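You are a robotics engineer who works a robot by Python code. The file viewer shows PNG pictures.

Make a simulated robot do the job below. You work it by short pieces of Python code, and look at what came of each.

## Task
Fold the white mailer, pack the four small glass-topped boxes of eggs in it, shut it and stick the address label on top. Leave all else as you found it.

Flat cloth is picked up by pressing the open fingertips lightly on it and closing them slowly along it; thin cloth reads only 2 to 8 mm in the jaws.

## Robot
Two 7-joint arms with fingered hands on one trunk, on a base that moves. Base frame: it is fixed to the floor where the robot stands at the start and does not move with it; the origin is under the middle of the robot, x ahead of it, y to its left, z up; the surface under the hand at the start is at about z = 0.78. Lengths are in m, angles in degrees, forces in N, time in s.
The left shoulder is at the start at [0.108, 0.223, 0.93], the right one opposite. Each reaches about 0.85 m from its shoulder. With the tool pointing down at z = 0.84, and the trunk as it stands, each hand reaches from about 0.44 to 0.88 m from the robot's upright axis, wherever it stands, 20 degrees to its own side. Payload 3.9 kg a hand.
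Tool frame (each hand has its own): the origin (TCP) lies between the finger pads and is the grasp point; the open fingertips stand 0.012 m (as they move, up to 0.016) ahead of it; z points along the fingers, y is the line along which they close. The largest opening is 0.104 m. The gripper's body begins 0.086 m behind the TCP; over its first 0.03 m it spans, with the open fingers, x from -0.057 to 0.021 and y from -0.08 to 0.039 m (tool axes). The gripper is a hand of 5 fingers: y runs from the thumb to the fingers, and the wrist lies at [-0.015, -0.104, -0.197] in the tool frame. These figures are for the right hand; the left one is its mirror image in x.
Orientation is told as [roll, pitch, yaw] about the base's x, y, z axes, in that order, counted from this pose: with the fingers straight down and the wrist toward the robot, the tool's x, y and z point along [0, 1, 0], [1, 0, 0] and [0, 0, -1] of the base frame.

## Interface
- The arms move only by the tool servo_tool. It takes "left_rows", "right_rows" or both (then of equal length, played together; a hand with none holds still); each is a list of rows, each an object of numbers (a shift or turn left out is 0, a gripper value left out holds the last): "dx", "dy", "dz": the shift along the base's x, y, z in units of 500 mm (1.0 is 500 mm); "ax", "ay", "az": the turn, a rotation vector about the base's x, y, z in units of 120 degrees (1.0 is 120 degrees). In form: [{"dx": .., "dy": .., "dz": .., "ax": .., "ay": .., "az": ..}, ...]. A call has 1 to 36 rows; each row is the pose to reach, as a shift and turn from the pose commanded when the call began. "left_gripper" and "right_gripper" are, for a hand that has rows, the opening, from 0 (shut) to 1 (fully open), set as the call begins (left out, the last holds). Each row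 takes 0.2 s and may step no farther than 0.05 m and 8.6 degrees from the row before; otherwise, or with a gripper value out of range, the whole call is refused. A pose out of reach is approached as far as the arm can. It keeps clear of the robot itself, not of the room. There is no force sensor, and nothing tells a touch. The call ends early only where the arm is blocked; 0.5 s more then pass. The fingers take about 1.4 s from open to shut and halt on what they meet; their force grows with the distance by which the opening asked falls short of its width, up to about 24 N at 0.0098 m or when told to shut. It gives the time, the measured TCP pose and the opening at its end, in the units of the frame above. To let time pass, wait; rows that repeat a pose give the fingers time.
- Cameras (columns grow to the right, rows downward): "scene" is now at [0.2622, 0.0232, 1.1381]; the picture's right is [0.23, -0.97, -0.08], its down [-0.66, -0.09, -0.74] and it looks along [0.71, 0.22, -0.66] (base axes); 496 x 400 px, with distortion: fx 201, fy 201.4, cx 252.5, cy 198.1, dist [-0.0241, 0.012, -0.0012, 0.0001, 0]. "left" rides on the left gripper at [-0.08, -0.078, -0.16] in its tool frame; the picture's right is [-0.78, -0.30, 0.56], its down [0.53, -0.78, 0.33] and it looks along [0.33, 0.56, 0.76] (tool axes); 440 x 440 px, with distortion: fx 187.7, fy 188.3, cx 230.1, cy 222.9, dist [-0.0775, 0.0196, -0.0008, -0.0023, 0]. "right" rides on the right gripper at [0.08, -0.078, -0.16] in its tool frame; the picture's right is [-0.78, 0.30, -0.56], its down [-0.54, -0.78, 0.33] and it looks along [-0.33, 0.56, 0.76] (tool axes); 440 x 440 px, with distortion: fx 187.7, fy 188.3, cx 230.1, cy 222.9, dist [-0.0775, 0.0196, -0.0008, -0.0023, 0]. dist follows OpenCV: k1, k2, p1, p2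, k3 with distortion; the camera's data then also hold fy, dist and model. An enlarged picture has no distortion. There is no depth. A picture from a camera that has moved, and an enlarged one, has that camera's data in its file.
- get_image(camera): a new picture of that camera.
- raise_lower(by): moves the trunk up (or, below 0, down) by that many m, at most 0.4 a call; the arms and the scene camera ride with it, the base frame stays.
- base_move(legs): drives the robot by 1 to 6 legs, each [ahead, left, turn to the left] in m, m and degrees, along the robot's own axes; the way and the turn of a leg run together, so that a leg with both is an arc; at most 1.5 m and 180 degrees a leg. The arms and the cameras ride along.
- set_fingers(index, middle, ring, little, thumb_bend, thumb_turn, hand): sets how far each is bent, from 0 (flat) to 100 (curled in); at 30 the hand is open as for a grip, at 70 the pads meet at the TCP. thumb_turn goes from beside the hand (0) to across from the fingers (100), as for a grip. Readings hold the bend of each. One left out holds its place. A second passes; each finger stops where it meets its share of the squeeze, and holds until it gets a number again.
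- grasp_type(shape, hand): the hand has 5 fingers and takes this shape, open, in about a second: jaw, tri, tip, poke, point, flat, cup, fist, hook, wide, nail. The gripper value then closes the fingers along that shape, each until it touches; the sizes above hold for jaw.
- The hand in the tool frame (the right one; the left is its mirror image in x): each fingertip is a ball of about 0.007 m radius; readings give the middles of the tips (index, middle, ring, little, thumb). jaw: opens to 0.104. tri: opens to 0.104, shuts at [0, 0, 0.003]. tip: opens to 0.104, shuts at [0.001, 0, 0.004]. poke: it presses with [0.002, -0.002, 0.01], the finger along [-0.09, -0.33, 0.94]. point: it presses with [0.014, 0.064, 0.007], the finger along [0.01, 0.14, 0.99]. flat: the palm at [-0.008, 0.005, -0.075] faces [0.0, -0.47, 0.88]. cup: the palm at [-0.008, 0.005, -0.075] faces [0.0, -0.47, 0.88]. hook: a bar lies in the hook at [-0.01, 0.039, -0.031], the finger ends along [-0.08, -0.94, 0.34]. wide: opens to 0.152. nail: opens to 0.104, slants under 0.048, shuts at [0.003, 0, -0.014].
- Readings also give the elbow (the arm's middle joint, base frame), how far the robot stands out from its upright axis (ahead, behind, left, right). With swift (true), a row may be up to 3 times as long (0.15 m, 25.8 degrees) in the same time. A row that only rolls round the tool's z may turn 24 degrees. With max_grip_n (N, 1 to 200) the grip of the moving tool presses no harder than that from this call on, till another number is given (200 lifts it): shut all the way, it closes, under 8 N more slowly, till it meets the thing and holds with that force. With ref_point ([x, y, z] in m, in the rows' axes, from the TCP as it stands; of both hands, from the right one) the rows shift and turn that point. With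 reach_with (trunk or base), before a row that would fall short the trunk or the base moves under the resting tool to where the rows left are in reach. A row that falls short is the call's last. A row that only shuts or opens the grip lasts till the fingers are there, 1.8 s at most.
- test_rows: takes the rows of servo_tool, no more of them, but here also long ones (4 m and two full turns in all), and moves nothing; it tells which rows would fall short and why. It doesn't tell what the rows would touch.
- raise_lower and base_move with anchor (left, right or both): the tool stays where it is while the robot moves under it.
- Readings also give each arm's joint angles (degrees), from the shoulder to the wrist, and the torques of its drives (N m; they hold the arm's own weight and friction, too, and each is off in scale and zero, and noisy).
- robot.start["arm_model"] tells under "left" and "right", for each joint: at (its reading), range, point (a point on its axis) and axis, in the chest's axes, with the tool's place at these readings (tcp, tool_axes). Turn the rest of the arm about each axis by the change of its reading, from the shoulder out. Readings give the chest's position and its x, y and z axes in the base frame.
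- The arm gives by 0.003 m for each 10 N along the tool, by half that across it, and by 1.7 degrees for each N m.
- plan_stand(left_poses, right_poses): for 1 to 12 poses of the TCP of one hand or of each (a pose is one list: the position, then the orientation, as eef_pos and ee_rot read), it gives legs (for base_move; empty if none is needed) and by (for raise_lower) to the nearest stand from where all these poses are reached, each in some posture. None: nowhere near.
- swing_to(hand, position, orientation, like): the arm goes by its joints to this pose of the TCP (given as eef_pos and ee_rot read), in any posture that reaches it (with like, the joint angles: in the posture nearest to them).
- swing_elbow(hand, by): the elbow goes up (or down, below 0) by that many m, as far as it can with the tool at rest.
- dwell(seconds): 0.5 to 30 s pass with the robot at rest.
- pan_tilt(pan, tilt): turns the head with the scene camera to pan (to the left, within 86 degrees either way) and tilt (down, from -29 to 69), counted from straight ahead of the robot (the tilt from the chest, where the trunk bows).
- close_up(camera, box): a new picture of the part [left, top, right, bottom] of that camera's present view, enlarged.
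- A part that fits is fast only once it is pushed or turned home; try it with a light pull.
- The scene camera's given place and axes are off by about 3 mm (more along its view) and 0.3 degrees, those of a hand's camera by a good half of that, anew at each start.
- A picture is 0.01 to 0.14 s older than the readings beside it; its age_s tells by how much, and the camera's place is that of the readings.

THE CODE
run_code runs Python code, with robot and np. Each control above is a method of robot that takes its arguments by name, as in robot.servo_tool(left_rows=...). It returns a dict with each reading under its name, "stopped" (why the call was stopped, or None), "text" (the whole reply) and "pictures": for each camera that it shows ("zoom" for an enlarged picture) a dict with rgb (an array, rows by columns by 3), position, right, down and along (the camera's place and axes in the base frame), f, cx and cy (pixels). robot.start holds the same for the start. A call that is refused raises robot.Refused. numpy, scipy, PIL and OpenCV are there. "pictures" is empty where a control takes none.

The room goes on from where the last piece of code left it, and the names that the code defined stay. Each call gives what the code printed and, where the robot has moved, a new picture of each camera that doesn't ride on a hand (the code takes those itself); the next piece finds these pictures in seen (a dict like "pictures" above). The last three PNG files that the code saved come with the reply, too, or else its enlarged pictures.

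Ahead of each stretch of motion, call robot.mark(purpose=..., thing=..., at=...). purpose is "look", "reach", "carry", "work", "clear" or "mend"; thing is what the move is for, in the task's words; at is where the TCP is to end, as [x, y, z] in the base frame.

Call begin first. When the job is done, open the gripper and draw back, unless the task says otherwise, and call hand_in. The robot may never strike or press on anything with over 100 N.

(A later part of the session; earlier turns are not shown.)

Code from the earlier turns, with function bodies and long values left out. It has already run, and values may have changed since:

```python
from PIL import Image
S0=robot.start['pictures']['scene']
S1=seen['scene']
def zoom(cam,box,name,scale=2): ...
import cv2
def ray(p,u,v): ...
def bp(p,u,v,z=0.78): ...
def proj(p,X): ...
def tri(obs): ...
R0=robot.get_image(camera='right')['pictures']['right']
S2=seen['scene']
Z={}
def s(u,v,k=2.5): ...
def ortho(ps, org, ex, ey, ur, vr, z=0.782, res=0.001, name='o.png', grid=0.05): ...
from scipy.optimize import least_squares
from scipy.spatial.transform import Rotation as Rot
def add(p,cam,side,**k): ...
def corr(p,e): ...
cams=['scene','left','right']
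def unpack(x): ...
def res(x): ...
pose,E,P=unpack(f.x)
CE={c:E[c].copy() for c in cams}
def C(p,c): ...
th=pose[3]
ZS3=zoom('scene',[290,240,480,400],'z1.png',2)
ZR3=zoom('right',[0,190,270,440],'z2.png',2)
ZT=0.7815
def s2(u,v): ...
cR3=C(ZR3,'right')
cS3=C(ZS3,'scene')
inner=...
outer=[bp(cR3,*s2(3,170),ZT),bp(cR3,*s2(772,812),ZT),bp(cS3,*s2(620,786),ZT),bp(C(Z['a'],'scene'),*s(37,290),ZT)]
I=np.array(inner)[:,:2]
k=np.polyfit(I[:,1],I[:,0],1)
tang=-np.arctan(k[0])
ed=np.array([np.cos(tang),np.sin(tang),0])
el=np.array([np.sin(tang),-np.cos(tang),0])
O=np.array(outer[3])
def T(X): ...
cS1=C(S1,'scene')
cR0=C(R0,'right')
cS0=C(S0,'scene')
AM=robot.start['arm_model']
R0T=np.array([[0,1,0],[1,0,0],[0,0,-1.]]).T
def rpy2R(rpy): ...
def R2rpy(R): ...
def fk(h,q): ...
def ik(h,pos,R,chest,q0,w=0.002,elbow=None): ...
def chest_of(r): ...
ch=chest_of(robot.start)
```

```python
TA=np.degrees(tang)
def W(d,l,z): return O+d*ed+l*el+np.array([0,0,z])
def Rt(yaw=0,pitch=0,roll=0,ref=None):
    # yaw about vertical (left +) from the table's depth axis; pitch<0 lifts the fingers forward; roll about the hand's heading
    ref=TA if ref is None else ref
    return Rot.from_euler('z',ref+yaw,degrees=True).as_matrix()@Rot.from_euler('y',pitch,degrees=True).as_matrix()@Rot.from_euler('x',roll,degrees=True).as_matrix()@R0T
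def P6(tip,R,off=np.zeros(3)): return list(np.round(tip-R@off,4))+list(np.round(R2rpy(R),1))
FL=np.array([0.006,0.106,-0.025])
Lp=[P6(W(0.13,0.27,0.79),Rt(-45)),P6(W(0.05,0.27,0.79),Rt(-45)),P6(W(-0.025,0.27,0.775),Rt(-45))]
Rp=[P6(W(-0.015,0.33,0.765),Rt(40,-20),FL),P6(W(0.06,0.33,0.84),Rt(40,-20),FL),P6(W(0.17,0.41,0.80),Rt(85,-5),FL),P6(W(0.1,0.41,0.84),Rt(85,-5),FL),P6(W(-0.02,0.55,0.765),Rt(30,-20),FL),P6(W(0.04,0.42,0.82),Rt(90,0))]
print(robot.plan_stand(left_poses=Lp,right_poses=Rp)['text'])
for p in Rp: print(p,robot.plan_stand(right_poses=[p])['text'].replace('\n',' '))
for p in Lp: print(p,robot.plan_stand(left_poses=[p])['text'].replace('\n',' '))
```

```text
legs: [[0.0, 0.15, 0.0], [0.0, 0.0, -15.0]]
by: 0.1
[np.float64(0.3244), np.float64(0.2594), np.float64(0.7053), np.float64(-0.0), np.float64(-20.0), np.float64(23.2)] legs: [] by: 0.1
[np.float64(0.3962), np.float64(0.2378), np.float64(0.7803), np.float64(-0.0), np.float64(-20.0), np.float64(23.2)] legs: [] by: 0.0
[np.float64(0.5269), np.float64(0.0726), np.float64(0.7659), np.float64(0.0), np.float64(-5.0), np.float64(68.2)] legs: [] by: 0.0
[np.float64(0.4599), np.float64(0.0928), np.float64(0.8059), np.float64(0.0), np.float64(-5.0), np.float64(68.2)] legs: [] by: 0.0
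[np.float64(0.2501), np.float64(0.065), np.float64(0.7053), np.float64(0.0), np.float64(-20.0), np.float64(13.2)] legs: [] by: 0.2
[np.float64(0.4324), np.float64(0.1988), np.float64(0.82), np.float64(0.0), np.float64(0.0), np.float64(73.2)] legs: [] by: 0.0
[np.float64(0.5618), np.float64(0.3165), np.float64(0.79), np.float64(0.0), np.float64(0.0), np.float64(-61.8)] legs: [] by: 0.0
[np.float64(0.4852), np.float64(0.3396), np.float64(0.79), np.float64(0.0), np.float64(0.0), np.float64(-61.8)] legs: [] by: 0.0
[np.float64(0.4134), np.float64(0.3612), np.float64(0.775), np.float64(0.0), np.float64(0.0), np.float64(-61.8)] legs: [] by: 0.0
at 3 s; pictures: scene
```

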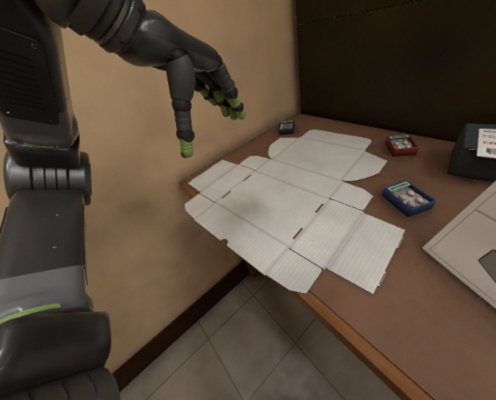

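```python
ST=dict(robot.start)
def upd(r,show=True):
    global ST
    ST.update({k:v for k,v in r.items() if k not in('pictures','text')})
    if show:
        for h in('left','right'):
            print(h,'T',T(np.array(ST[h+'_eef_pos'])),'rot',ST[h+'_ee_rot'],'w',ST[h+'_grip_width'],'elbowT',T(np.array(ST[h+'_elbow'])).round(3),'q',ST[h+'_joint angles'])
        print('t',ST['t'],'stopped',r.get('stopped'))
    return r
robot.mark(purpose='reach',thing='the white mailer',at=[0.55,0.31,0.79])
r=upd(robot.raise_lower(by=0.22,anchor='both'))
print(r['text'][-520:])
```

```text
left T [0.0309 0.3444 1.0244] rot [-0.1, 0.2, 0.0] w 0.1038 elbowT [-0.321  0.188  1.175] q [89.1, 69.5, -77.1, 124.4, 64.6, -77.6, 56.2]
right T [0.12   0.7626 1.0706] rot [0.0, 0.1, -0.1] w 0.1036 elbowT [0.044 1.111 1.242] q [108.7, 50.1, -88.2, 130.0, 71.1, -87.8, 80.1]
t 7.3 stopped None
.0004], [-0.0437, 0.0571, -0.019], [0.0001, -0.0594, 0.0021]]
right_joint angles: [108.7, 50.1, -88.2, 130.0, 71.1, -87.8, 80.1]
right_joint torques: [13.17, -1.0, 6.02, -1.55, -0.73, 0.01, 0.03]
right_elbow: [0.2364, -0.464, 1.2415]
trunk travel left (down, up): [-0.295, 0.096]
robot x, y, heading: [-0.0009, 0.0004, -0.0]
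stands out: [0.522, 0.372, 0.593, 0.525]
chest position: [-0.0194, 0.0006, 1.1765]
chest axes: [[0.9993, 0.0, -0.0379], [0.0, 1.0, -0.0005], [0.0379, 0.0005, 0.9993]]
head pan, tilt: [34.9, 25.0]
at 7 s; pictures: scene
```

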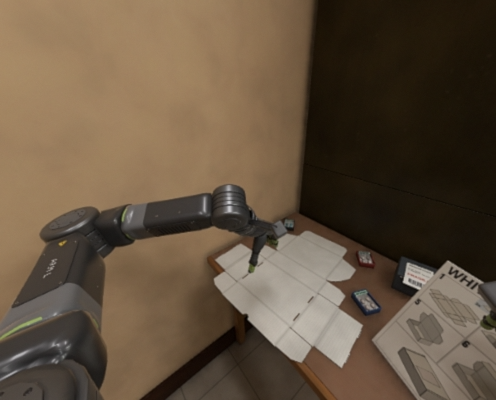

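```python
S3=seen['scene']
def chest_at(d,l,head,base=None):
    cp,cR=chest_of(ST); x,y,hd=ST['robot x, y, heading']
    Rz=Rot.from_euler('z',head-hd,degrees=True).as_matrix()
    return W(d,l,0)+Rz@(cp-np.array([x,y,0])),Rz@cR
QN=np.array([30,25,-30,80,30,-30,20.])
def show_ik(h,p6,ch,q0=QN,w=0.01):
    q,e,er,pts=ik(h,np.array(p6[:3]),rpy2R(p6[3:]),ch,q0,w=w)
    print(h,'q',q.round(0),'err %.3f %.1f'%(e,er),'elbow',T(pts[3]).round(2),'wrist',T(pts[5]).round(2)); return q
for d,l,hd in [(-0.32,0.58,-8),(-0.36,0.56,-16.8)]:
    ch=chest_at(d,l,hd); print('stand',d,l,hd,W(d,l,0))
    for p in Lp: show_ik('left',p,ch)
    for p in Rp: show_ik('right',p,ch)
```

```text
stand -0.32 0.58 -8 [0.0415 0.1495 0.    ]
left q [ 33.  43. -34.  90.  70. -64. -34.] err 0.000 0.0 elbow [-0.23  0.12  0.97] wrist [0.07 0.19 0.99]
left q [ 21.  56. -34. 106.  72. -56. -27.] err 0.000 0.0 elbow [-0.3   0.08  1.  ] wrist [-0.01  0.19  0.99]
left q [ 12.  70. -39. 117.  72. -40. -21.] err 0.000 0.1 elbow [-0.35  0.05  1.06] wrist [-0.09  0.19  0.97]
right q [-13.  -3. -53. 100. -40. -41.  31.] err 0.000 0.1 elbow [-0.35  0.78  0.86] wrist [-0.2   0.51  0.86]
right q [  4.  -1. -55. 108. -23. -57.  27.] err 0.000 0.0 elbow [-0.25  0.77  0.85] wrist [-0.12  0.51  0.93]
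right q [ 41.  17. -46.  77.  66. -64. -44.] err 0.000 0.1 elbow [-0.05  0.85  0.94] wrist [0.17 0.64 0.95]
right q [ 40.  25. -53.  99.  62. -64. -26.] err 0.000 0.0 elbow [-0.05  0.89  0.94] wrist [0.1  0.64 0.99]
right q [-43.   6. -23. 123. -17. -22.   5.] err 0.000 0.1 elbow [-0.48  0.86  0.93] wrist [-0.23  0.7   0.85]
right q [ 45.  11. -62.  96.  53. -71. -15.] err 0.000 0.0 elbow [-0.03  0.81  0.95] wrist [0.05 0.52 1.02]
stand -0.36 0.56 -16.8 [0.009  0.1802 0.    ]
left q [ 29.  48. -30.  90.  71. -60. -30.] err 0.000 0.0 elbow [-0.22  0.1   0.98] wrist [0.07 0.19 0.99]
left q [ 17.  62. -31. 107.  72. -50. -20.] err 0.000 0.0 elbow [-0.28  0.05  1.02] wrist [-0.01  0.19  0.99]
left q [ 12.  77. -43. 118.  67. -32.  -9.] err 0.000 0.1 elbow [-0.31  0.02  1.09] wrist [-0.09  0.19  0.97]
right q [ -6.  -2. -54.  98. -25. -40.  21.] err 0.000 0.1 elbow [-0.38  0.76  0.85] wrist [-0.2   0.51  0.85]
right q [ 11.  -1. -57. 102. -12. -54.  22.] err 0.000 0.0 elbow [-0.28  0.76  0.85] wrist [-0.12  0.51  0.93]
right q [ 48.   2. -40.  55.  65. -69. -60.] err 0.000 0.1 elbow [-0.09  0.78  0.96] wrist [0.17 0.64 0.95]
right q [ 44.  13. -50.  83.  66. -69. -41.] err 0.000 0.1 elbow [-0.11  0.84  0.95] wrist [0.1  0.64 0.99]
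right q [-26.  18. -32. 120. -11. -31.  12.] err 0.000 0.0 elbow [-0.47  0.88  0.89] wrist [-0.23  0.7   0.85]
right q [ 48.   2. -59.  83.  58. -72. -29.] err 0.000 0.0 elbow [-0.1   0.78  0.95] wrist [0.05 0.52 1.02]
at 7 s; pictures: none, as the robot has not moved
```

```python
def family(h,pos,R,ch,angs=range(-30,100,15),q0=QN,verbose=True):
    # swivel 0 = elbow straight down, + = outward
    cp,cR=ch; sg=1 if h=='left' else -1
    sh=cp+cR@np.array(AM[h]['point'][1]); wr=pos+R@np.array([0.015*sg,-0.104,-0.197])
    a=wr-sh; D=np.linalg.norm(a); a/=D
    if D>0.63: 
        if verbose: print(' too far',round(D,3))
        return {}
    x=(0.328**2-0.303**2+D*D)/(2*D); rr=np.sqrt(max(0.328**2-x*x,0))
    dn=np.array([0,0,-1.]); dn-=a*(a@dn); dn/=np.linalg.norm(dn); out=np.cross(a,dn); out*=np.sign(out@(cR[:,1]*sg))
    o={}
    for an in angs:
        e=sh+a*x+rr*(np.cos(np.radians(an))*dn+np.sin(np.radians(an))*out)
        q,er,ea,pts=ik(h,pos,R,ch,q0,w=0.0002,elbow=e); q0=q
        o[an]=(q,er,ea,pts)
        if verbose: print(' ',an,q.round(0),'err %.3f %.1f'%(er,ea),'elbow',T(pts[3]).round(2),'D %.2f'%D)
    return o
ch=chest_at(-0.41,0.60,0)
for nm,pos,R in [('press',W(0.07,0.30,0.794),Rt(-84)),('dragged',W(-0.03,0.30,0.794),Rt(-90)),('lever',W(-0.03,0.30,0.78),Rot.from_rotvec(el*np.radians(25)).as_matrix()@Rt(-90))]:
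    print(nm,R[:,2]); family('left',pos,R,ch,range(0,76,15))
for nm,tip,R in [('under',W(0.17,0.404,0.795),Rt(83,-18)),('over',W(0.09,0.404,0.835),Rt(95,-5)),('front',W(-0.08,0.45,0.765),Rt(60,-28))]:
    print(nm); family('right',tip-R@FL,R,ch,range(0,76,15))
```

```text
press [ 0.  0. -1.]
  0 [ 59.  20. -48.  48.  85. -85. -86.] err 0.000 0.0 elbow [-0.23  0.21  1.01] D 0.59
  15 [ 53.  13. -26.  48.  66. -94. -88.] err 0.000 0.0 elbow [-0.23  0.24  0.99] D 0.59
  30 [ 53.  13. -26.  48.  65. -94. -89.] err 0.000 0.0 elbow [-0.23  0.24  0.99] D 0.59
  45 [ 56.  18. -40.  48.  78. -88. -87.] err 0.000 0.0 elbow [-0.23  0.22  1.  ] D 0.59
  60 [ 61.  22. -55.  48.  91. -82. -86.] err 0.000 0.0 elbow [-0.23  0.2   1.02] D 0.59
  75 [ 66.  25. -71.  48. 105. -76. -87.] err 0.000 0.0 elbow [-0.22  0.19  1.05] D 0.59
dragged [ 0.  0. -1.]
  0 [ 47.  36. -48.  79.  90. -85. -79.] err 0.000 0.0 elbow [-0.31  0.15  0.99] D 0.51
  15 [  36.   23.  -23.   79.   70. -102.  -82.] err 0.000 0.0 elbow [-0.31  0.21  0.93] D 0.51
  30 [  36.   21.  -19.   79.   67. -104.  -83.] err 0.000 0.0 elbow [-0.31  0.22  0.93] D 0.51
  45 [ 40.  29. -33.  79.  79. -95. -80.] err 0.000 0.0 elbow [-0.32  0.18  0.95] D 0.51
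  60 [ 47.  36. -48.  79.  90. -85. -79.] err 0.000 0.0 elbow [-0.31  0.15  0.99] D 0.51
  75 [ 56.  41. -66.  79. 101. -75. -80.] err 0.000 0.0 elbow [-0.31  0.13  1.03] D 0.51
lever [ 0.4046 -0.122  -0.9063]
  0 [ 50.  54. -71.  96. 100. -46. -93.] err 0.000 0.0 elbow [-0.37  0.09  1.04] D 0.45
  15 [ 24.  37. -27.  96.  78. -72. -93.] err 0.000 0.0 elbow [-0.4   0.17  0.93] D 0.45
  30 [ 19.  25. -11.  96.  67. -86. -98.] err 0.000 0.0 elbow [-0.39  0.22  0.89] D 0.45
  45 [ 22.  34. -23.  96.  75. -75. -94.] err 0.000 0.0 elbow [-0.4   0.18  0.92] D 0.45
  60 [ 29.  43. -38.  96.  84. -64. -92.] err 0.000 0.0 elbow [-0.4   0.14  0.96] D 0.45
  75 [ 41.  51. -57.  96.  93. -53. -91.] err 0.000 0.0 elbow [-0.39  0.11  1.01] D 0.45
under
  0 [ 43.  16. -38.  53.  86. -52. -69.] err 0.000 0.0 elbow [-0.09  0.82  0.95] D 0.58
  15 [ 39.   9. -19.  53.  69. -61. -72.] err 0.000 0.0 elbow [-0.11  0.79  0.93] D 0.58
  30 [ 41.  12. -27.  53.  76. -57. -70.] err 0.000 0.0 elbow [-0.1   0.8   0.94] D 0.58
  45 [ 44.  17. -41.  53.  88. -51. -69.] err 0.000 0.0 elbow [-0.09  0.82  0.95] D 0.58
  60 [ 49.  21. -55.  53. 101. -44. -70.] err 0.000 0.0 elbow [-0.07  0.84  0.97] D 0.58
  75 [ 54.  24. -69.  53. 115. -39. -73.] err 0.000 0.0 elbow [-0.06  0.85  0.99] D 0.58
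over
  0 [ 43.  17. -36.  74.  68. -74. -52.] err 0.000 0.0 elbow [-0.09  0.83  0.95] D 0.53
  15 [ 37.   6. -17.  74.  52. -86. -59.] err 0.000 0.0 elbow [-0.12  0.78  0.92] D 0.53
  30 [ 41.  14. -29.  74.  62. -78. -54.] err 0.000 0.0 elbow [-0.1   0.81  0.94] D 0.53
  45 [ 46.  21. -42.  74.  73. -70. -51.] err 0.000 0.0 elbow [-0.08  0.84  0.96] D 0.53
  60 [ 53.  26. -58.  74.  84. -61. -48.] err 0.000 0.0 elbow [-0.06  0.86  0.99] D 0.53
  75 [ 62.  30. -74.  74.  95. -51. -48.] err 0.000 0.0 elbow [-0.04  0.87  1.03] D 0.53
front
  0 [-21.  11. -23. 109.  40. -25. -45.] err 0.000 0.0 elbow [-0.42  0.89  0.87] D 0.40
  15 [-16.  20. -33. 109.  24. -19. -20.] err 0.000 0.0 elbow [-0.37  0.93  0.87] D 0.40
  30 [ -8.  29. -45. 109.  -5. -17.  18.] err 0.000 0.0 elbow [-0.32  0.96  0.88] D 0.40
  45 [  3.  36. -61. 109. -32. -21.  57.] err 0.000 0.0 elbow [-0.26  0.98  0.9 ] D 0.40
  60 [ 18.  40. -79. 109. -45. -30.  80.] err 0.000 0.0 elbow [-0.2   0.98  0.92] D 0.40
  75 [ 33.  41. -99. 109. -50. -39.  95.] err 0.000 0.0 elbow [-0.14  0.96  0.95] D 0.40
at 7 s; pictures: none, as the robot has not moved
```

```python
CMD={}
def meas(h): return np.array(ST[h+'_eef_pos']),rpy2R(ST[h+'_ee_rot'])
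def sync(h): CMD[h]=meas(h)
def tips(h):
    p,R=meas(h); return p+np.array(ST[h+'_fingertips'])@R.T
def swing(h,pos,R,like=None):
    kw=dict(hand=h,position=[float(x) for x in pos],orientation=[float(x) for x in R2rpy(R)])
    if like is not None: kw['like']=[float(x) for x in like]
    r=upd(robot.swing_to(**kw)); CMD[h]=(np.array(pos),R); return r
# mailer pose: centre, heading
MP=dict(c=pose[:3].copy(),a=np.degrees(pose[3]))
def M(u,v,h=0,mp=None):
    mp=mp or MP; a=np.radians(mp['a'])
    return mp['c']+np.array([u*np.cos(a)-v*np.sin(a),u*np.sin(a)+v*np.cos(a),h])
def Mi(X,mp=None):
    mp=mp or MP; a=np.radians(mp['a']); D=np.asarray(X)-mp['c']
    return np.stack([D[...,0]*np.cos(a)+D[...,1]*np.sin(a),-D[...,0]*np.sin(a)+D[...,1]*np.cos(a),D[...,2]],-1)
def RM(yaw=0,pitch=0,roll=0): return Rt(yaw,pitch,roll,ref=MP['a'])
pos=M(-0.019,0.0,0.06); R=RM()
for c in (chest_of(ST),chest_at(-0.41,0.60,0)):
    print('--'); o=family('left',pos,R,c,range(15,61,15))
print(W(-0.41,0.60,0))
```

```text
--
  15 [ 27.  29. -10.  98.  32. -79.   4.] err 0.000 0.0 elbow [-0.28  0.33  0.92] D 0.44
  30 [ 26.  28.  -8.  98.  31. -80.   2.] err 0.000 0.0 elbow [-0.27  0.33  0.92] D 0.44
  45 [ 30.  38. -20.  98.  38. -74.  12.] err 0.000 0.0 elbow [-0.29  0.29  0.95] D 0.44
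  60 [ 36.  47. -35.  98.  44. -66.  21.] err 0.000 0.0 elbow [-0.29  0.25  0.99] D 0.44
--
  15 [ 40.  16. -30.  87.  20. -78.  19.] err 0.000 0.0 elbow [-0.28  0.24  0.94] D 0.48
  30 [ 40.  15. -29.  87.  20. -79.  18.] err 0.000 0.0 elbow [-0.28  0.25  0.93] D 0.48
  45 [ 46.  23. -42.  87.  28. -74.  28.] err 0.000 0.0 elbow [-0.28  0.21  0.96] D 0.48
  60 [ 54.  29. -57.  87.  35. -69.  38.] err 0.000 0.0 elbow [-0.27  0.17  1.  ] D 0.48
[-0.0504  0.1564  0.    ]
at 7 s; pictures: none, as the robot has not moved
```

```python
robot.mark(purpose='reach',thing='the white mailer',at=[float(x) for x in M(-0.019,0,0.01)])
swing('left',M(-0.019,0.0,0.07),RM(),like=[26,28,-8,98,31,-80,2])
r=upd(robot.base_move(legs=[[-0.05,0.156,0]],anchor='left'))
print(ST['robot x, y, heading'],ST['chest position'],ST['stands out'])
r=upd(robot.pan_tilt(pan=8,tilt=52),False)
```

```text
left T [0.1083 0.307  0.8553] rot [0.2, -0.1, -10.3] w 0.1038 elbowT [-0.272  0.327  0.928] q [26.8, 28.9, -9.5, 99.2, 31.9, -80.7, 3.6]
right T [0.1204 0.7639 1.0706] rot [0.1, 0.1, -0.1] w 0.1036 elbowT [0.043 1.109 1.241] q [108.2, 50.1, -88.6, 130.1, 70.5, -87.6, 80.3]
t 10.7 stopped None
left T [0.11   0.3086 0.8534] rot [0.3, 0.1, -10.6] w 0.1038 elbowT [-0.272  0.267  0.932] q [38.2, 11.3, -23.9, 88.6, 15.9, -81.3, 14.1]
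right T [0.0282 0.6302 1.0708] rot [0.0, 0.1, -0.2] w 0.1036 elbowT [-0.049  0.977  1.244] q [108.3, 50.1, -88.6, 130.1, 70.5, -87.6, 80.3]
t 14.7 stopped None
[-0.0473, 0.1591, -0.1] [-0.0671, 0.1542, 1.1801] [0.658, 0.37, 0.347, 0.527]
at 16 s; pictures: scene
```

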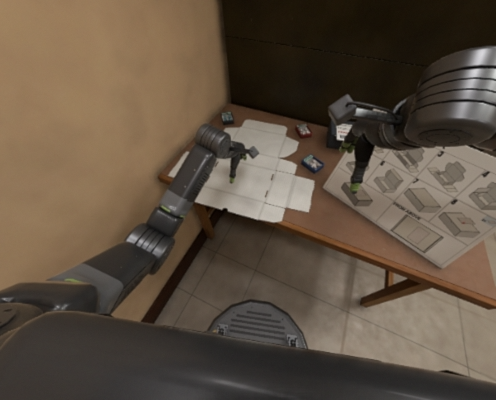

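```python
UF,VF=0.0815,0.1255
PAN={}
def panel(n,par,poly,hp=None,ax=None): PAN[n]=dict(par=par,poly=np.array([[a,b,0] for a,b in poly],float),hp=None if hp is None else np.array([*hp,0.]),ax=None if ax is None else np.array([*ax,0.]))
panel('floor',None,[(-UF,-VF),(UF,-VF),(UF,VF),(-UF,VF)])
panel('front','floor',[(-UF,-.1236),(-.1561,-.1236),(-.1561,-.0107),(-.146,0),(-.1561,.0107),(-.1561,.1236),(-UF,.1236)],(-UF,0),(0,1))
panel('back','floor',[(UF,-.1236),(.1565,-.1236),(.1565,.1236),(UF,.1236)],(UF,0),(0,-1))
panel('lid','back',[(.1565,-.1155),(.3158,-.1155),(.3158,.1155),(.1565,.1155)],(.1565,0),(0,-1))
panel('tuck','lid',[(.3158,-.11),(.366,-.11),(.38,-.104),(.386,-.09),(.386,.09),(.38,.104),(.366,.11),(.3158,.11)],(.3158,0),(0,-1))
for sd,S in((1,'L'),(-1,'R')):
    f_=lambda pts:[(a,b*sd) for a,b in pts]
    panel('fe'+S,'front',f_([(-.0845,.1236),(-.0845,.196),(-.088,.2),(-.1383,.2),(-.151,.175),(-.1545,.1236)]),(0,.1236*sd),(sd,0))
    panel('be'+S,'back',f_([(.0845,.1236),(.0845,.196),(.088,.2),(.1383,.2),(.151,.175),(.1545,.1236)]),(0,.1236*sd),(sd,0))
    panel('du'+S,'lid',f_([(.159,.1155),(.163,.131),(.175,.148),(.197,.166),(.2268,.1806),(.286,.1806),(.309,.1155)]),(0,.1155*sd),(sd,0))
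    panel('out'+S,'floor',f_([(-.0828,VF),(-.0828,.2005),(.0828,.2005),(.0828,VF)]),(0,VF*sd),(sd,0))
    panel('st'+S,'out'+S,f_([(-.0785,.2005),(-.0785,.2068),(.0785,.2068),(.0785,.2005)]),(0,.2005*sd),(sd,0))
    panel('in'+S,'st'+S,f_([(-.0785,.2068),(-.0755,.2805),(-.059,.2805),(-.057,.284),(-.029,.284),(-.027,.2805),(.027,.2805),(.029,.284),(.057,.284),(.059,.2805),(.0755,.2805),(.0785,.2068)]),(0,.2068*sd),(sd,0))
ANG={n:0. for n in PAN}
def panT(n,ang):
    p=PAN[n]
    if p['par'] is None: return np.eye(3),np.zeros(3)
    Rp,tp=panT(p['par'],ang); Ri=Rot.from_rotvec(p['ax']*np.radians(ang[n])).as_matrix()
    return Rp@Ri,tp+Rp@(p['hp']-Ri@p['hp'])
def MR(mp): return Rot.from_euler('ZYX',[mp['a'],-mp.get('p',0),mp.get('r',0)],degrees=True).as_matrix()
def PW(n,pts,ang=None,mp=None):
    ang=ang or ANG; mp=mp or MP; Rn,tn=panT(n,ang); pts=np.atleast_2d(np.array(pts,float))
    if pts.shape[1]==2: pts=np.c_[pts,np.zeros(len(pts))]
    return mp['c']+(pts@Rn.T+tn)@MR(mp).T
def overlay(p,name,ang=None,mp=None,k=2.5,pts=(),only=None,col=(255,0,0)):
    im=np.array(Image.fromarray(p['rgb']).resize((int(p['rgb'].shape[1]*k),int(p['rgb'].shape[0]*k)),Image.LANCZOS))
    def px(X): return (proj(p,X)+.5)*k-.5
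    for n in (only if only is not None else PAN):
        X=PW(n,PAN[n]['poly'],ang,mp); X=np.r_[X,X[:1]]
        X=np.concatenate([np.linspace(a,b,6) for a,b in zip(X[:-1],X[1:])])
        ok=(X-p['position'])@p['along']>0.03
        q=px(X)
        for i in range(len(q)-1):
            if ok[i] and ok[i+1] and np.abs(q[i:i+2]).max()<4000: cv2.line(im,tuple((q[i]*8).astype(int)),tuple((q[i+1]*8).astype(int)),col,1,cv2.LINE_AA,3)
    for X in pts:
        if (X-p['position'])@p['along']>0.03:
            q=px(X)[0]
            if np.abs(q).max()<4000: cv2.circle(im,tuple(q.astype(int)),3,(0,255,255),-1)
    Image.fromarray(im).save(name)
def cz(cam,box):
    return C(robot.close_up(camera=cam,box=[int(b) for b in box])['pictures']['zoom'],cam)
def gi(cam): return C(robot.get_image(camera=cam)['pictures'][cam],cam)
a=cz('scene',[150,100,340,250]); overlay(a,'z0.png',pts=tips('left'))
b=gi('left'); overlay(b,'z1.png',pts=tips('left'))
c=gi('right'); overlay(c,'z2.png',pts=tips('right'))
```

```text
at 16 s; pictures: z0.png, z1.png, z2.png
```

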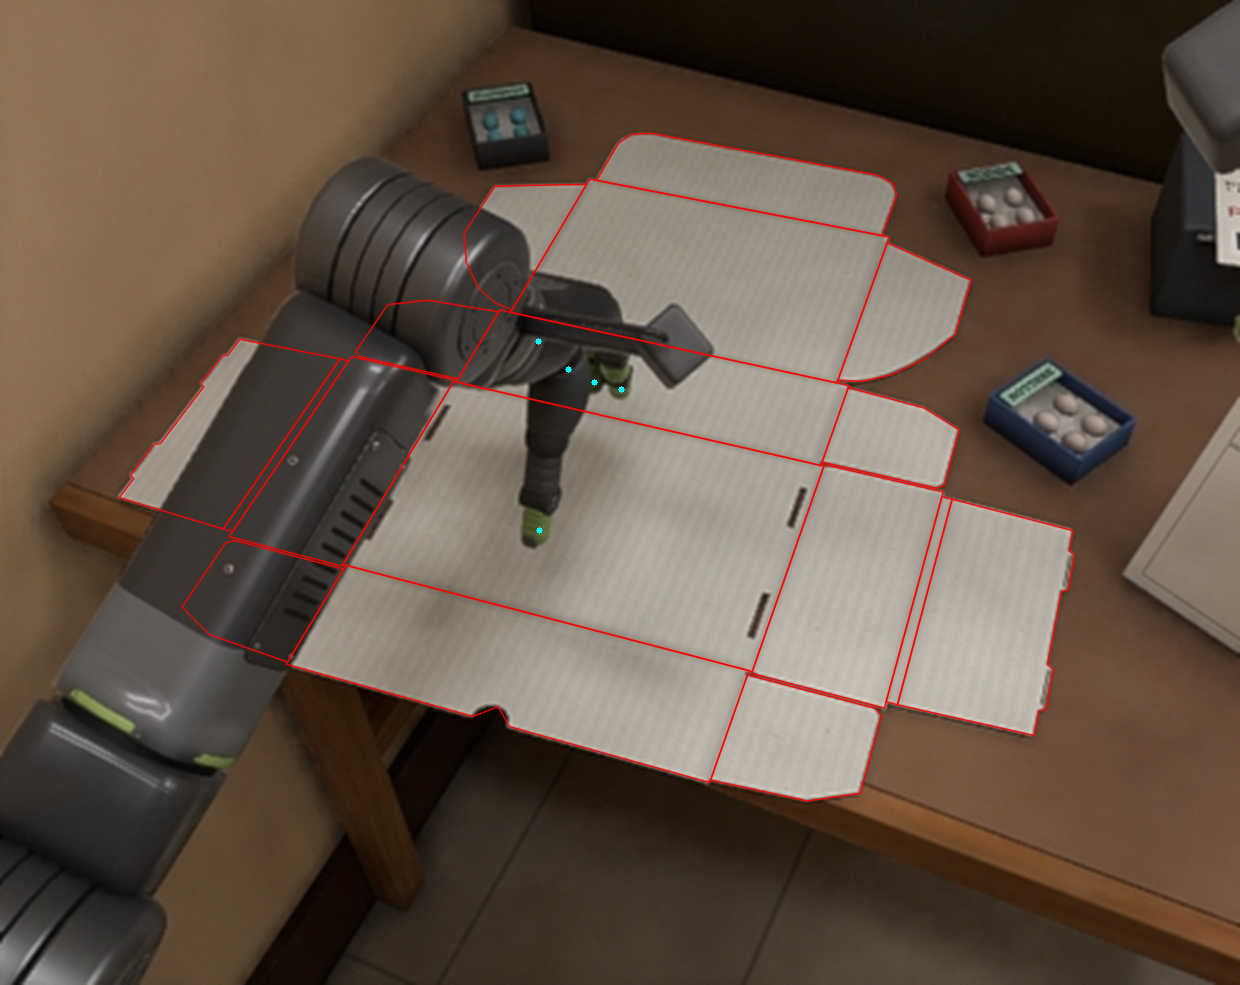

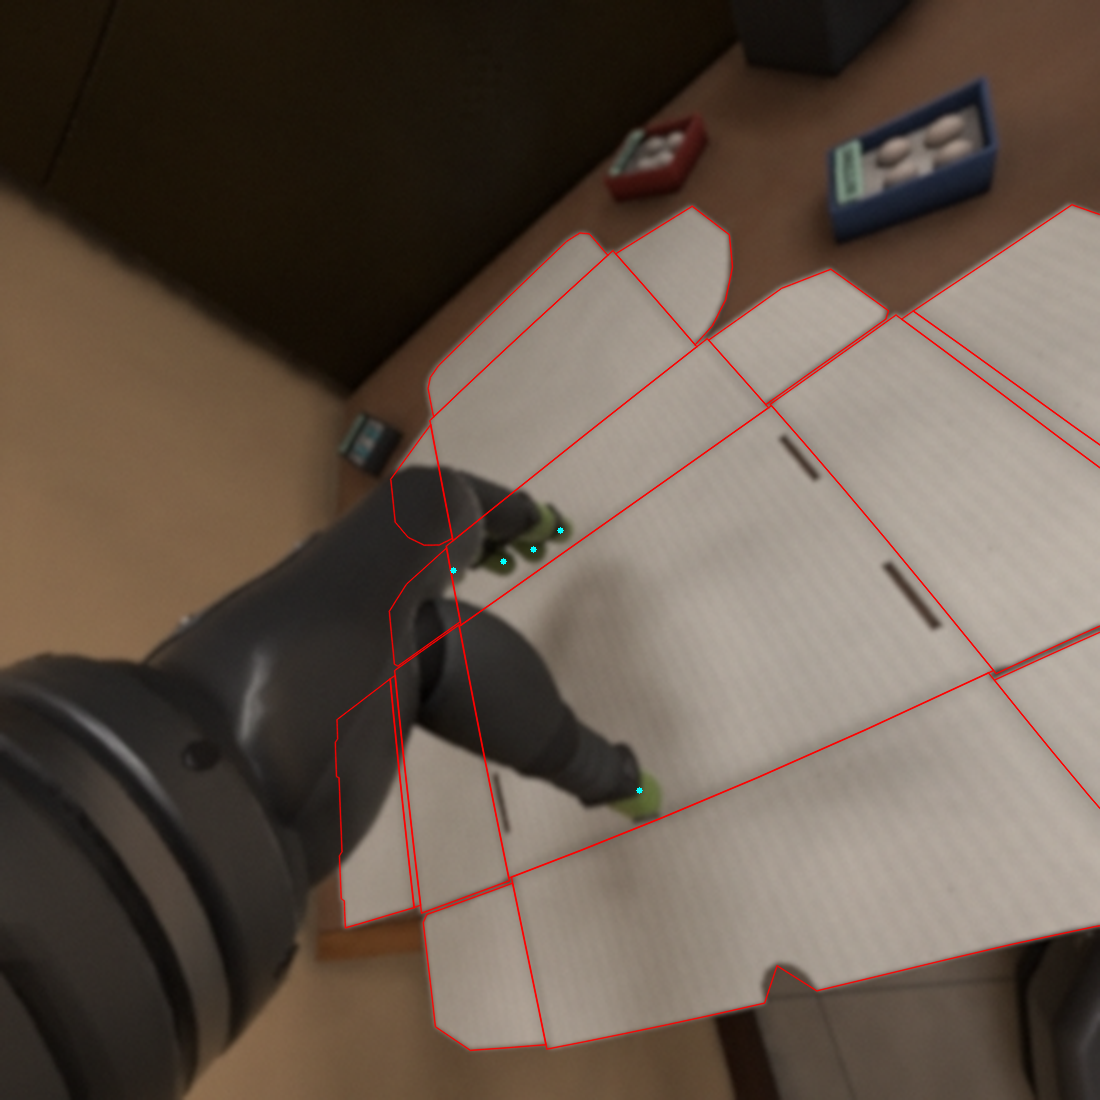

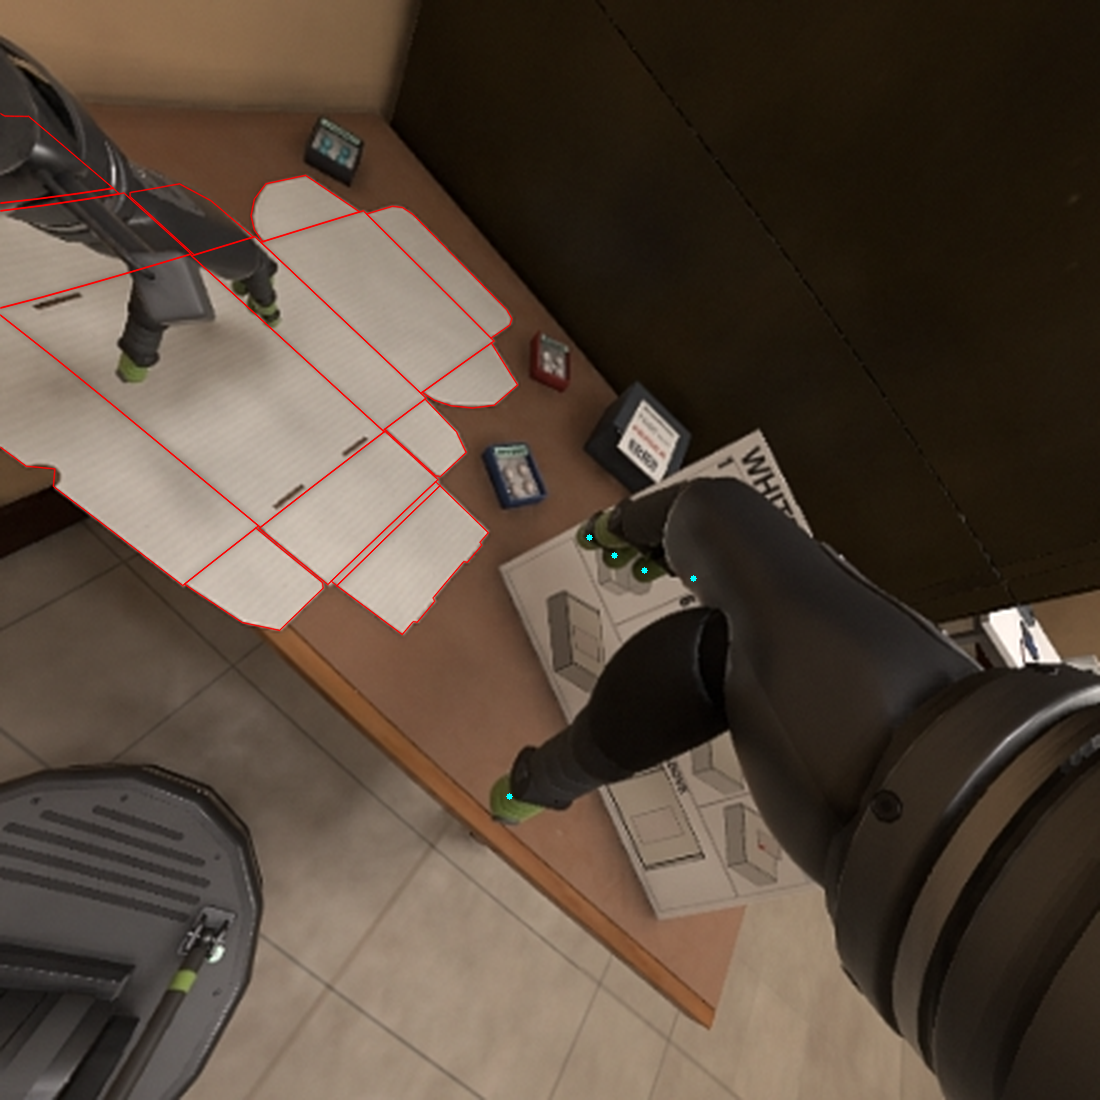

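```python
from scipy.spatial.transform import Slerp
def dense(start,wps,off=np.zeros(3)):
    # wps: list of (point, R); point is TCP + R@off
    P=[start[0]+start[1]@off]+[np.array(w[0],float) for w in wps]; Rs=[start[1]]+[w[1] for w in wps]
    out=[]
    for i in range(len(P)-1):
        sl=Slerp([0,1],Rot.from_matrix([Rs[i],Rs[i+1]]))
        for t in np.linspace(0,1,25)[(1 if i else 0):]:
            R=sl(t).as_matrix(); out.append((P[i]+(P[i+1]-P[i])*t-R@off,R))
    return out
def plan(h,wps,off=np.zeros(3),v=0.035,w=7.0,n=None,ease=0.5,start=None):
    D=dense(start or CMD[h],wps,off)
    c=[0]
    for (p0,R0),(p1,R1) in zip(D[:-1],D[1:]):
        c.append(c[-1]+max(np.linalg.norm(p1-p0)/v,np.linalg.norm(p1+R1@off-p0-R0@off)/v,np.degrees(np.linalg.norm(Rot.from_matrix(R1@R0.T).as_rotvec()))/w,1e-9))
    c=np.array(c)
    if n is None: n=max(1,int(np.ceil(c[-1]))+(1 if c[-1]>1.5 else 0))
    st=np.ones(n)
    if n>2: st[0]=st[-1]=ease
    ts=np.cumsum(st)/st.sum()*c[-1]
    Ps=np.array([d[0] for d in D]); sl=Slerp(c,Rot.from_matrix([d[1] for d in D]))
    return [(np.array([np.interp(t,c,Ps[:,k]) for k in range(3)]),sl(min(t,c[-1])).as_matrix()) for t in ts]
def torows(h,path,start=None):
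    p0,R0=start or CMD[h]; rows=[]
    for p,R in path:
        d=(p-p0)/0.5; a=np.degrees(Rot.from_matrix(R@R0.T).as_rotvec())/120
        rows.append(dict(zip(['dx','dy','dz','ax','ay','az'],[round(float(x),5) for x in np.r_[d,a]])))
    return rows
def test(left=None,right=None):
    kw={}
    if left: kw['left_rows']=torows('left',left)
    if right: kw['right_rows']=torows('right',right)
    if left and right:
        n=max(len(left),len(right))
        for k in kw: kw[k]+=[kw[k][-1]]*(n-len(kw[k]))
    t=robot.test_rows(**kw)['text']; print(t); return t
def go(left=None,right=None,lg=None,rg=None,show=True,**kw):
    paths={h:list(p) for h,p in(('left',left),('right',right)) if p}
    n=max(len(p) for p in paths.values())
    for h in paths: paths[h]+=[paths[h][-1]]*(n-len(paths[h]))
    if lg is not None: kw['left_gripper']=lg
    if rg is not None: kw['right_gripper']=rg
    for i in range(0,n,36):
        r=robot.servo_tool(**{h+'_rows':torows(h,p[i:i+36]) for h,p in paths.items()},**kw)
        upd(r,False)
        for h,p in paths.items(): CMD[h]=p[i:i+36][-1]
        if r.get('stopped'): 
            print('STOPPED',r['stopped'],r['text'][:400]); break
    if show: stat(r)
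    return r
def stat(r=None):
    for h in('left','right'):
        p,R=meas(h); e=p-CMD[h][0]; er=np.degrees(Rot.from_matrix(R@CMD[h][1].T).as_rotvec())
        print(h,'T',T(p),'err mm',(e*1000).round(1),'deg',er.round(1),'w',ST[h+'_grip_width'],'elb',T(np.array(ST[h+'_elbow'])).round(2),'q',np.round(ST[h+'_joint angles']).astype(int))
    if r is not None:
        t=r['text']; print('t',ST['t'],t[:t.find('t: ')].strip())
sync('left'); sync('right')
print(ST['left_joint torques'])
r=go(left=plan('left',[(M(-0.019,0,0.02),RM())],v=0.02),lg=0.8)
print(ST['left_joint torques'],ST['left_fingertips']); print(Mi(tips('left')))
```

```text
[15.12, -0.46, 2.65, 5.47, -0.18, 0.73, -0.02]
left T [0.1078 0.3065 0.8035] err mm [ 0.9 -0.5  0.2] deg [ 0.3 -0.1 -0.1] w 0.0837 elb [-0.29  0.27  0.92] q [ 35  12 -26  84  16 -73  15]
right T [0.0288 0.6314 1.0721] err mm [0.3 0.  0. ] deg [0. 0. 0.] w 0.1036 elb [-0.05  0.98  1.24] q [108  50 -89 130  70 -88  80]
t 17.7 
[14.11, 0.39, 2.94, 6.17, -0.14, 0.81, -0.07] [[-0.0058, 0.0478, 0.004], [0.0113, 0.0482, 0.0044], [0.0271, 0.05, -0.0004], [0.042, 0.0465, -0.0141], [0.0001, -0.0493, 0.003]]
[[ 0.0298 -0.0062  0.0162]
 [ 0.0302  0.0109  0.0159]
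 [ 0.032   0.0267  0.0208]
 [ 0.0286  0.0415  0.0346]
 [-0.0673 -0.0001  0.0172]]
at 18 s; pictures: scene
```

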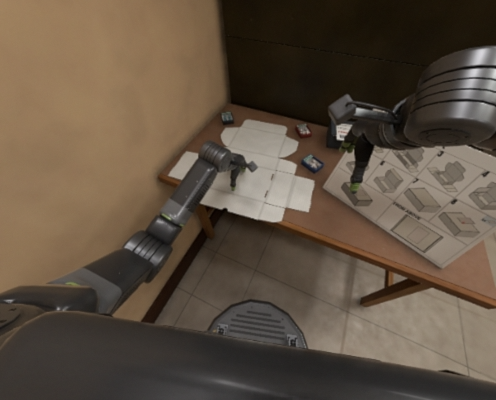

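```python
def tq(h): return np.array(ST[h+'_joint torques'])
r=go(left=plan('left',[(M(-0.019,0,0.0095),RM())],v=0.006))
print(tq('left'),ST['left_fingertips'],ST['left_bend']); print(Mi(tips('left')))
```

```text
left T [0.108  0.3064 0.7939] err mm [ 1.2 -0.4  1.1] deg [-0.3 -0.4 -0. ] w 0.0831 elb [-0.29  0.27  0.91] q [ 34  13 -26  84  16 -71  15]
right T [0.0281 0.6316 1.0723] err mm [-0.4  0.   0.2] deg [0. 0. 0.] w 0.1036 elb [-0.05  0.98  1.24] q [108  50 -89 130  70 -88  80]
t 18.6 
[12.    0.36  2.33  4.24  0.03  0.36 -0.13] [[-0.0058, 0.0478, 0.004], [0.0113, 0.0482, 0.0044], [0.0271, 0.05, -0.0004], [0.042, 0.0465, -0.0141], [0.0001, -0.0493, 0.003]] [38.0, 39.0, 38.0, 41.0, 38.0, 98.0]
[[ 0.0301 -0.006   0.007 ]
 [ 0.0305  0.0111  0.0065]
 [ 0.0323  0.0269  0.0113]
 [ 0.0287  0.0419  0.0249]
 [-0.067  -0.0001  0.0073]]
at 19 s; pictures: scene
```

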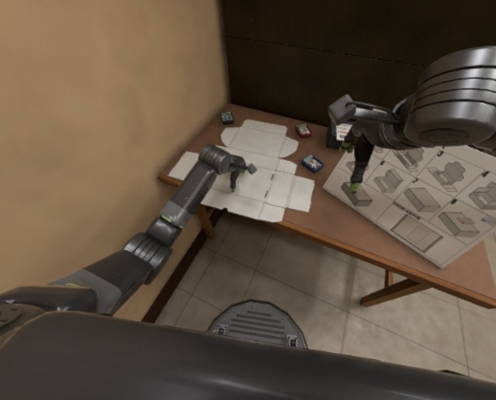

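```python
MP0=dict(MP)
MP=dict(c=W(0.026,0.306,0.7833),a=TA)
robot.mark(purpose='work',thing='the white mailer',at=[float(x) for x in M(-0.019,0,0.0085)])
p1=plan('left',[(M(-0.019,0,0.0085,MP0),Rt(ref=MP0['a']))],n=1)
p2=plan('left',[(M(-0.019,0,0.0085),RM())],v=0.014,start=p1[-1])
r=go(left=p1+p2)
print(tq('left'),ST['left_fingertips']); print(Mi(tips('left')))
a=cz('scene',[130,110,340,275]); overlay(a,'z0.png',pts=tips('left'))
b=gi('left'); overlay(b,'z1.png',pts=tips('left'))
```

```text
left T [0.0066 0.3046 0.7938] err mm [0.  1.4 2. ] deg [-0.2 -0.7  0.3] w 0.0857 elb [-0.38  0.24  0.9 ] q [ 19  22 -23 106  21 -75  13]
right T [0.0265 0.6308 1.0707] err mm [-1.7  1.2 -1.4] deg [0. 0. 0.] w 0.1036 elb [-0.05  0.98  1.24] q [108  50 -89 130  70 -88  80]
t 21.1 
[ 7.78  2.92  2.09  3.9   0.14 -0.41 -0.04] [[-0.0065, 0.0479, 0.004], [0.011, 0.0489, 0.0035], [0.0271, 0.05, -0.0004], [0.042, 0.0465, -0.0141], [0.0007, -0.0505, 0.002]]
[[ 0.0286 -0.0049  0.0071]
 [ 0.0295  0.0126  0.0076]
 [ 0.0305  0.0287  0.0115]
 [ 0.0267  0.0436  0.0252]
 [-0.0699  0.0018  0.0079]]
at 21 s; pictures: scene, z0.png, z1.png
```

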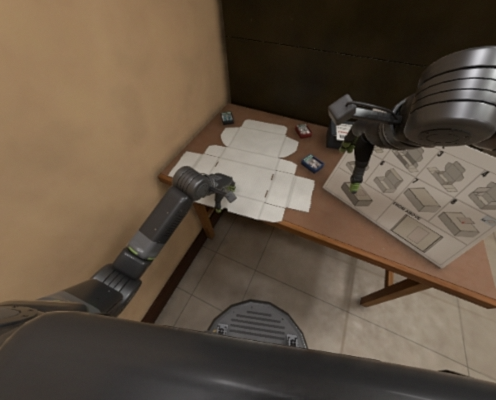

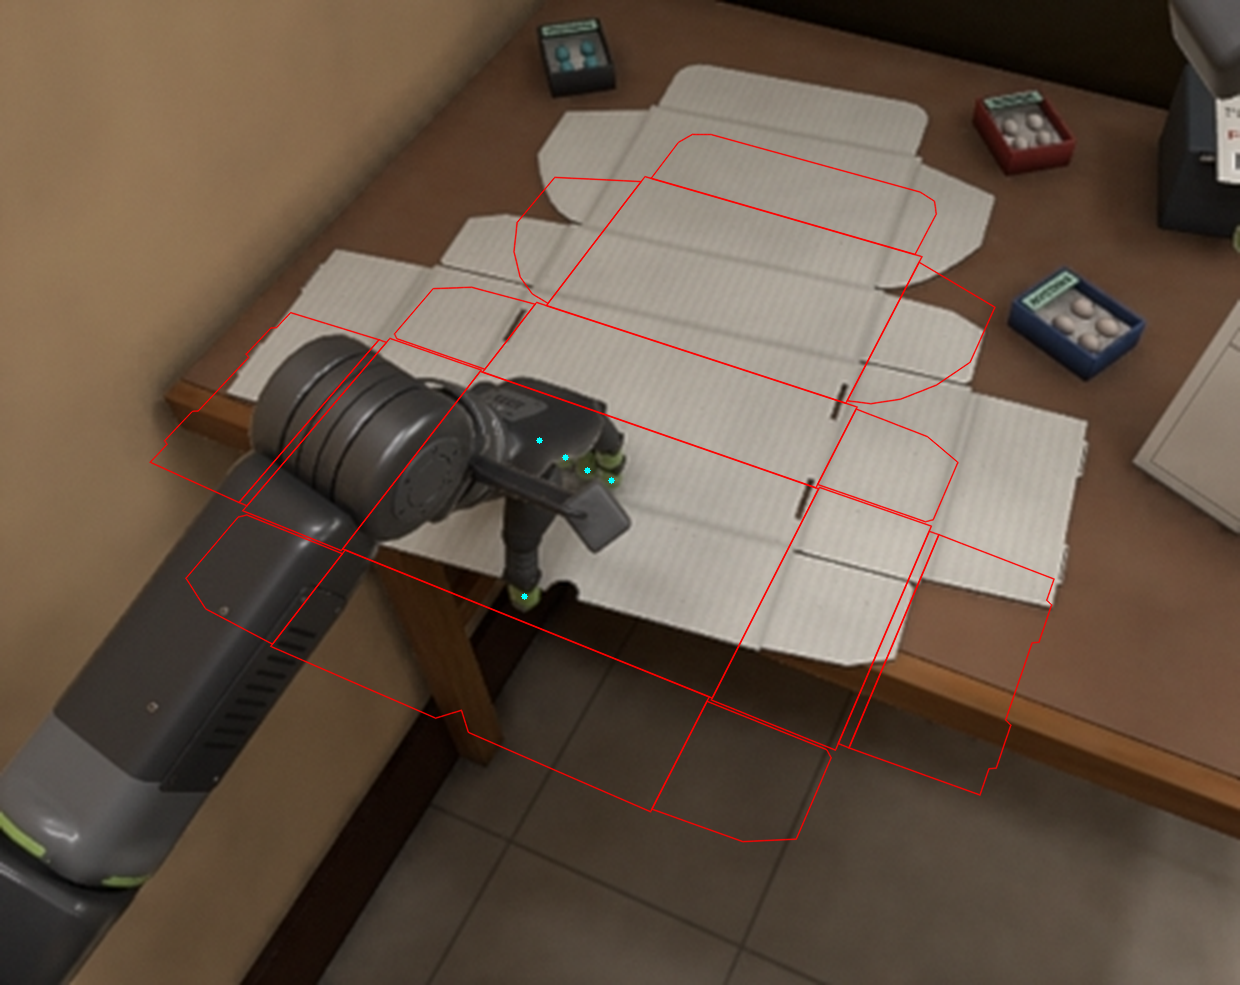

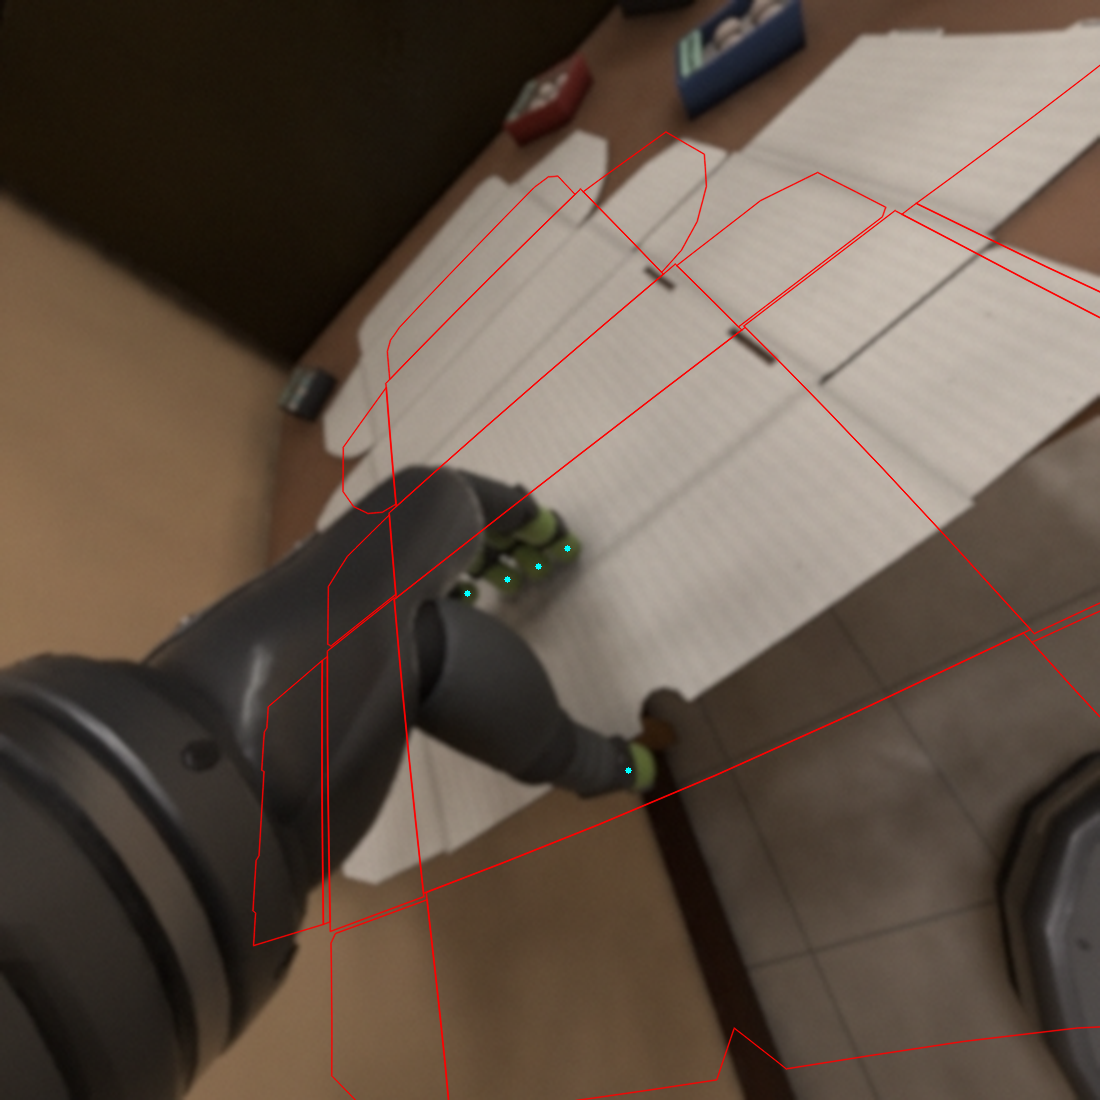

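```python
MP=dict(MP0)
print(Mi(tips('left')),ST['robot x, y, heading'])
robot.mark(purpose='reach',thing='the front wall of the mailer',at=[0.33,0.24,0.72])
r=upd(robot.grasp_type(shape='flat',hand='right'),False)
print(ST['right_fingertips'],ST['right_bend'],ST['right_grip_width'])
a=cz('scene',[130,110,340,275]); overlay(a,'z0.png',pts=tips('left'))
a=cz('scene',[290,40,496,210]); overlay(a,'z1.png',pts=tips('right'),only=[],k=2)
c=gi('right'); overlay(c,'z2.png',pts=tips('right'),k=2)
```

```text
[[-0.0713  0.0011  0.0071]
 [-0.0685  0.0184  0.0076]
 [-0.0658  0.0343  0.0116]
 [-0.0679  0.0495  0.0252]
 [-0.1685  0.0186  0.0079]] [-0.0473, 0.159, -0.1]
[[0.0118, 0.0915, -0.0182], [-0.0102, 0.101, -0.0151], [-0.0327, 0.0904, -0.0171], [-0.0534, 0.0712, -0.0318], [0.0477, 0.0527, -0.0454]] [4.0, 4.0, 6.0, 6.0, 32.0, 7.0] 0.0
at 22 s; pictures: scene, z0.png, z1.png, z2.png
```

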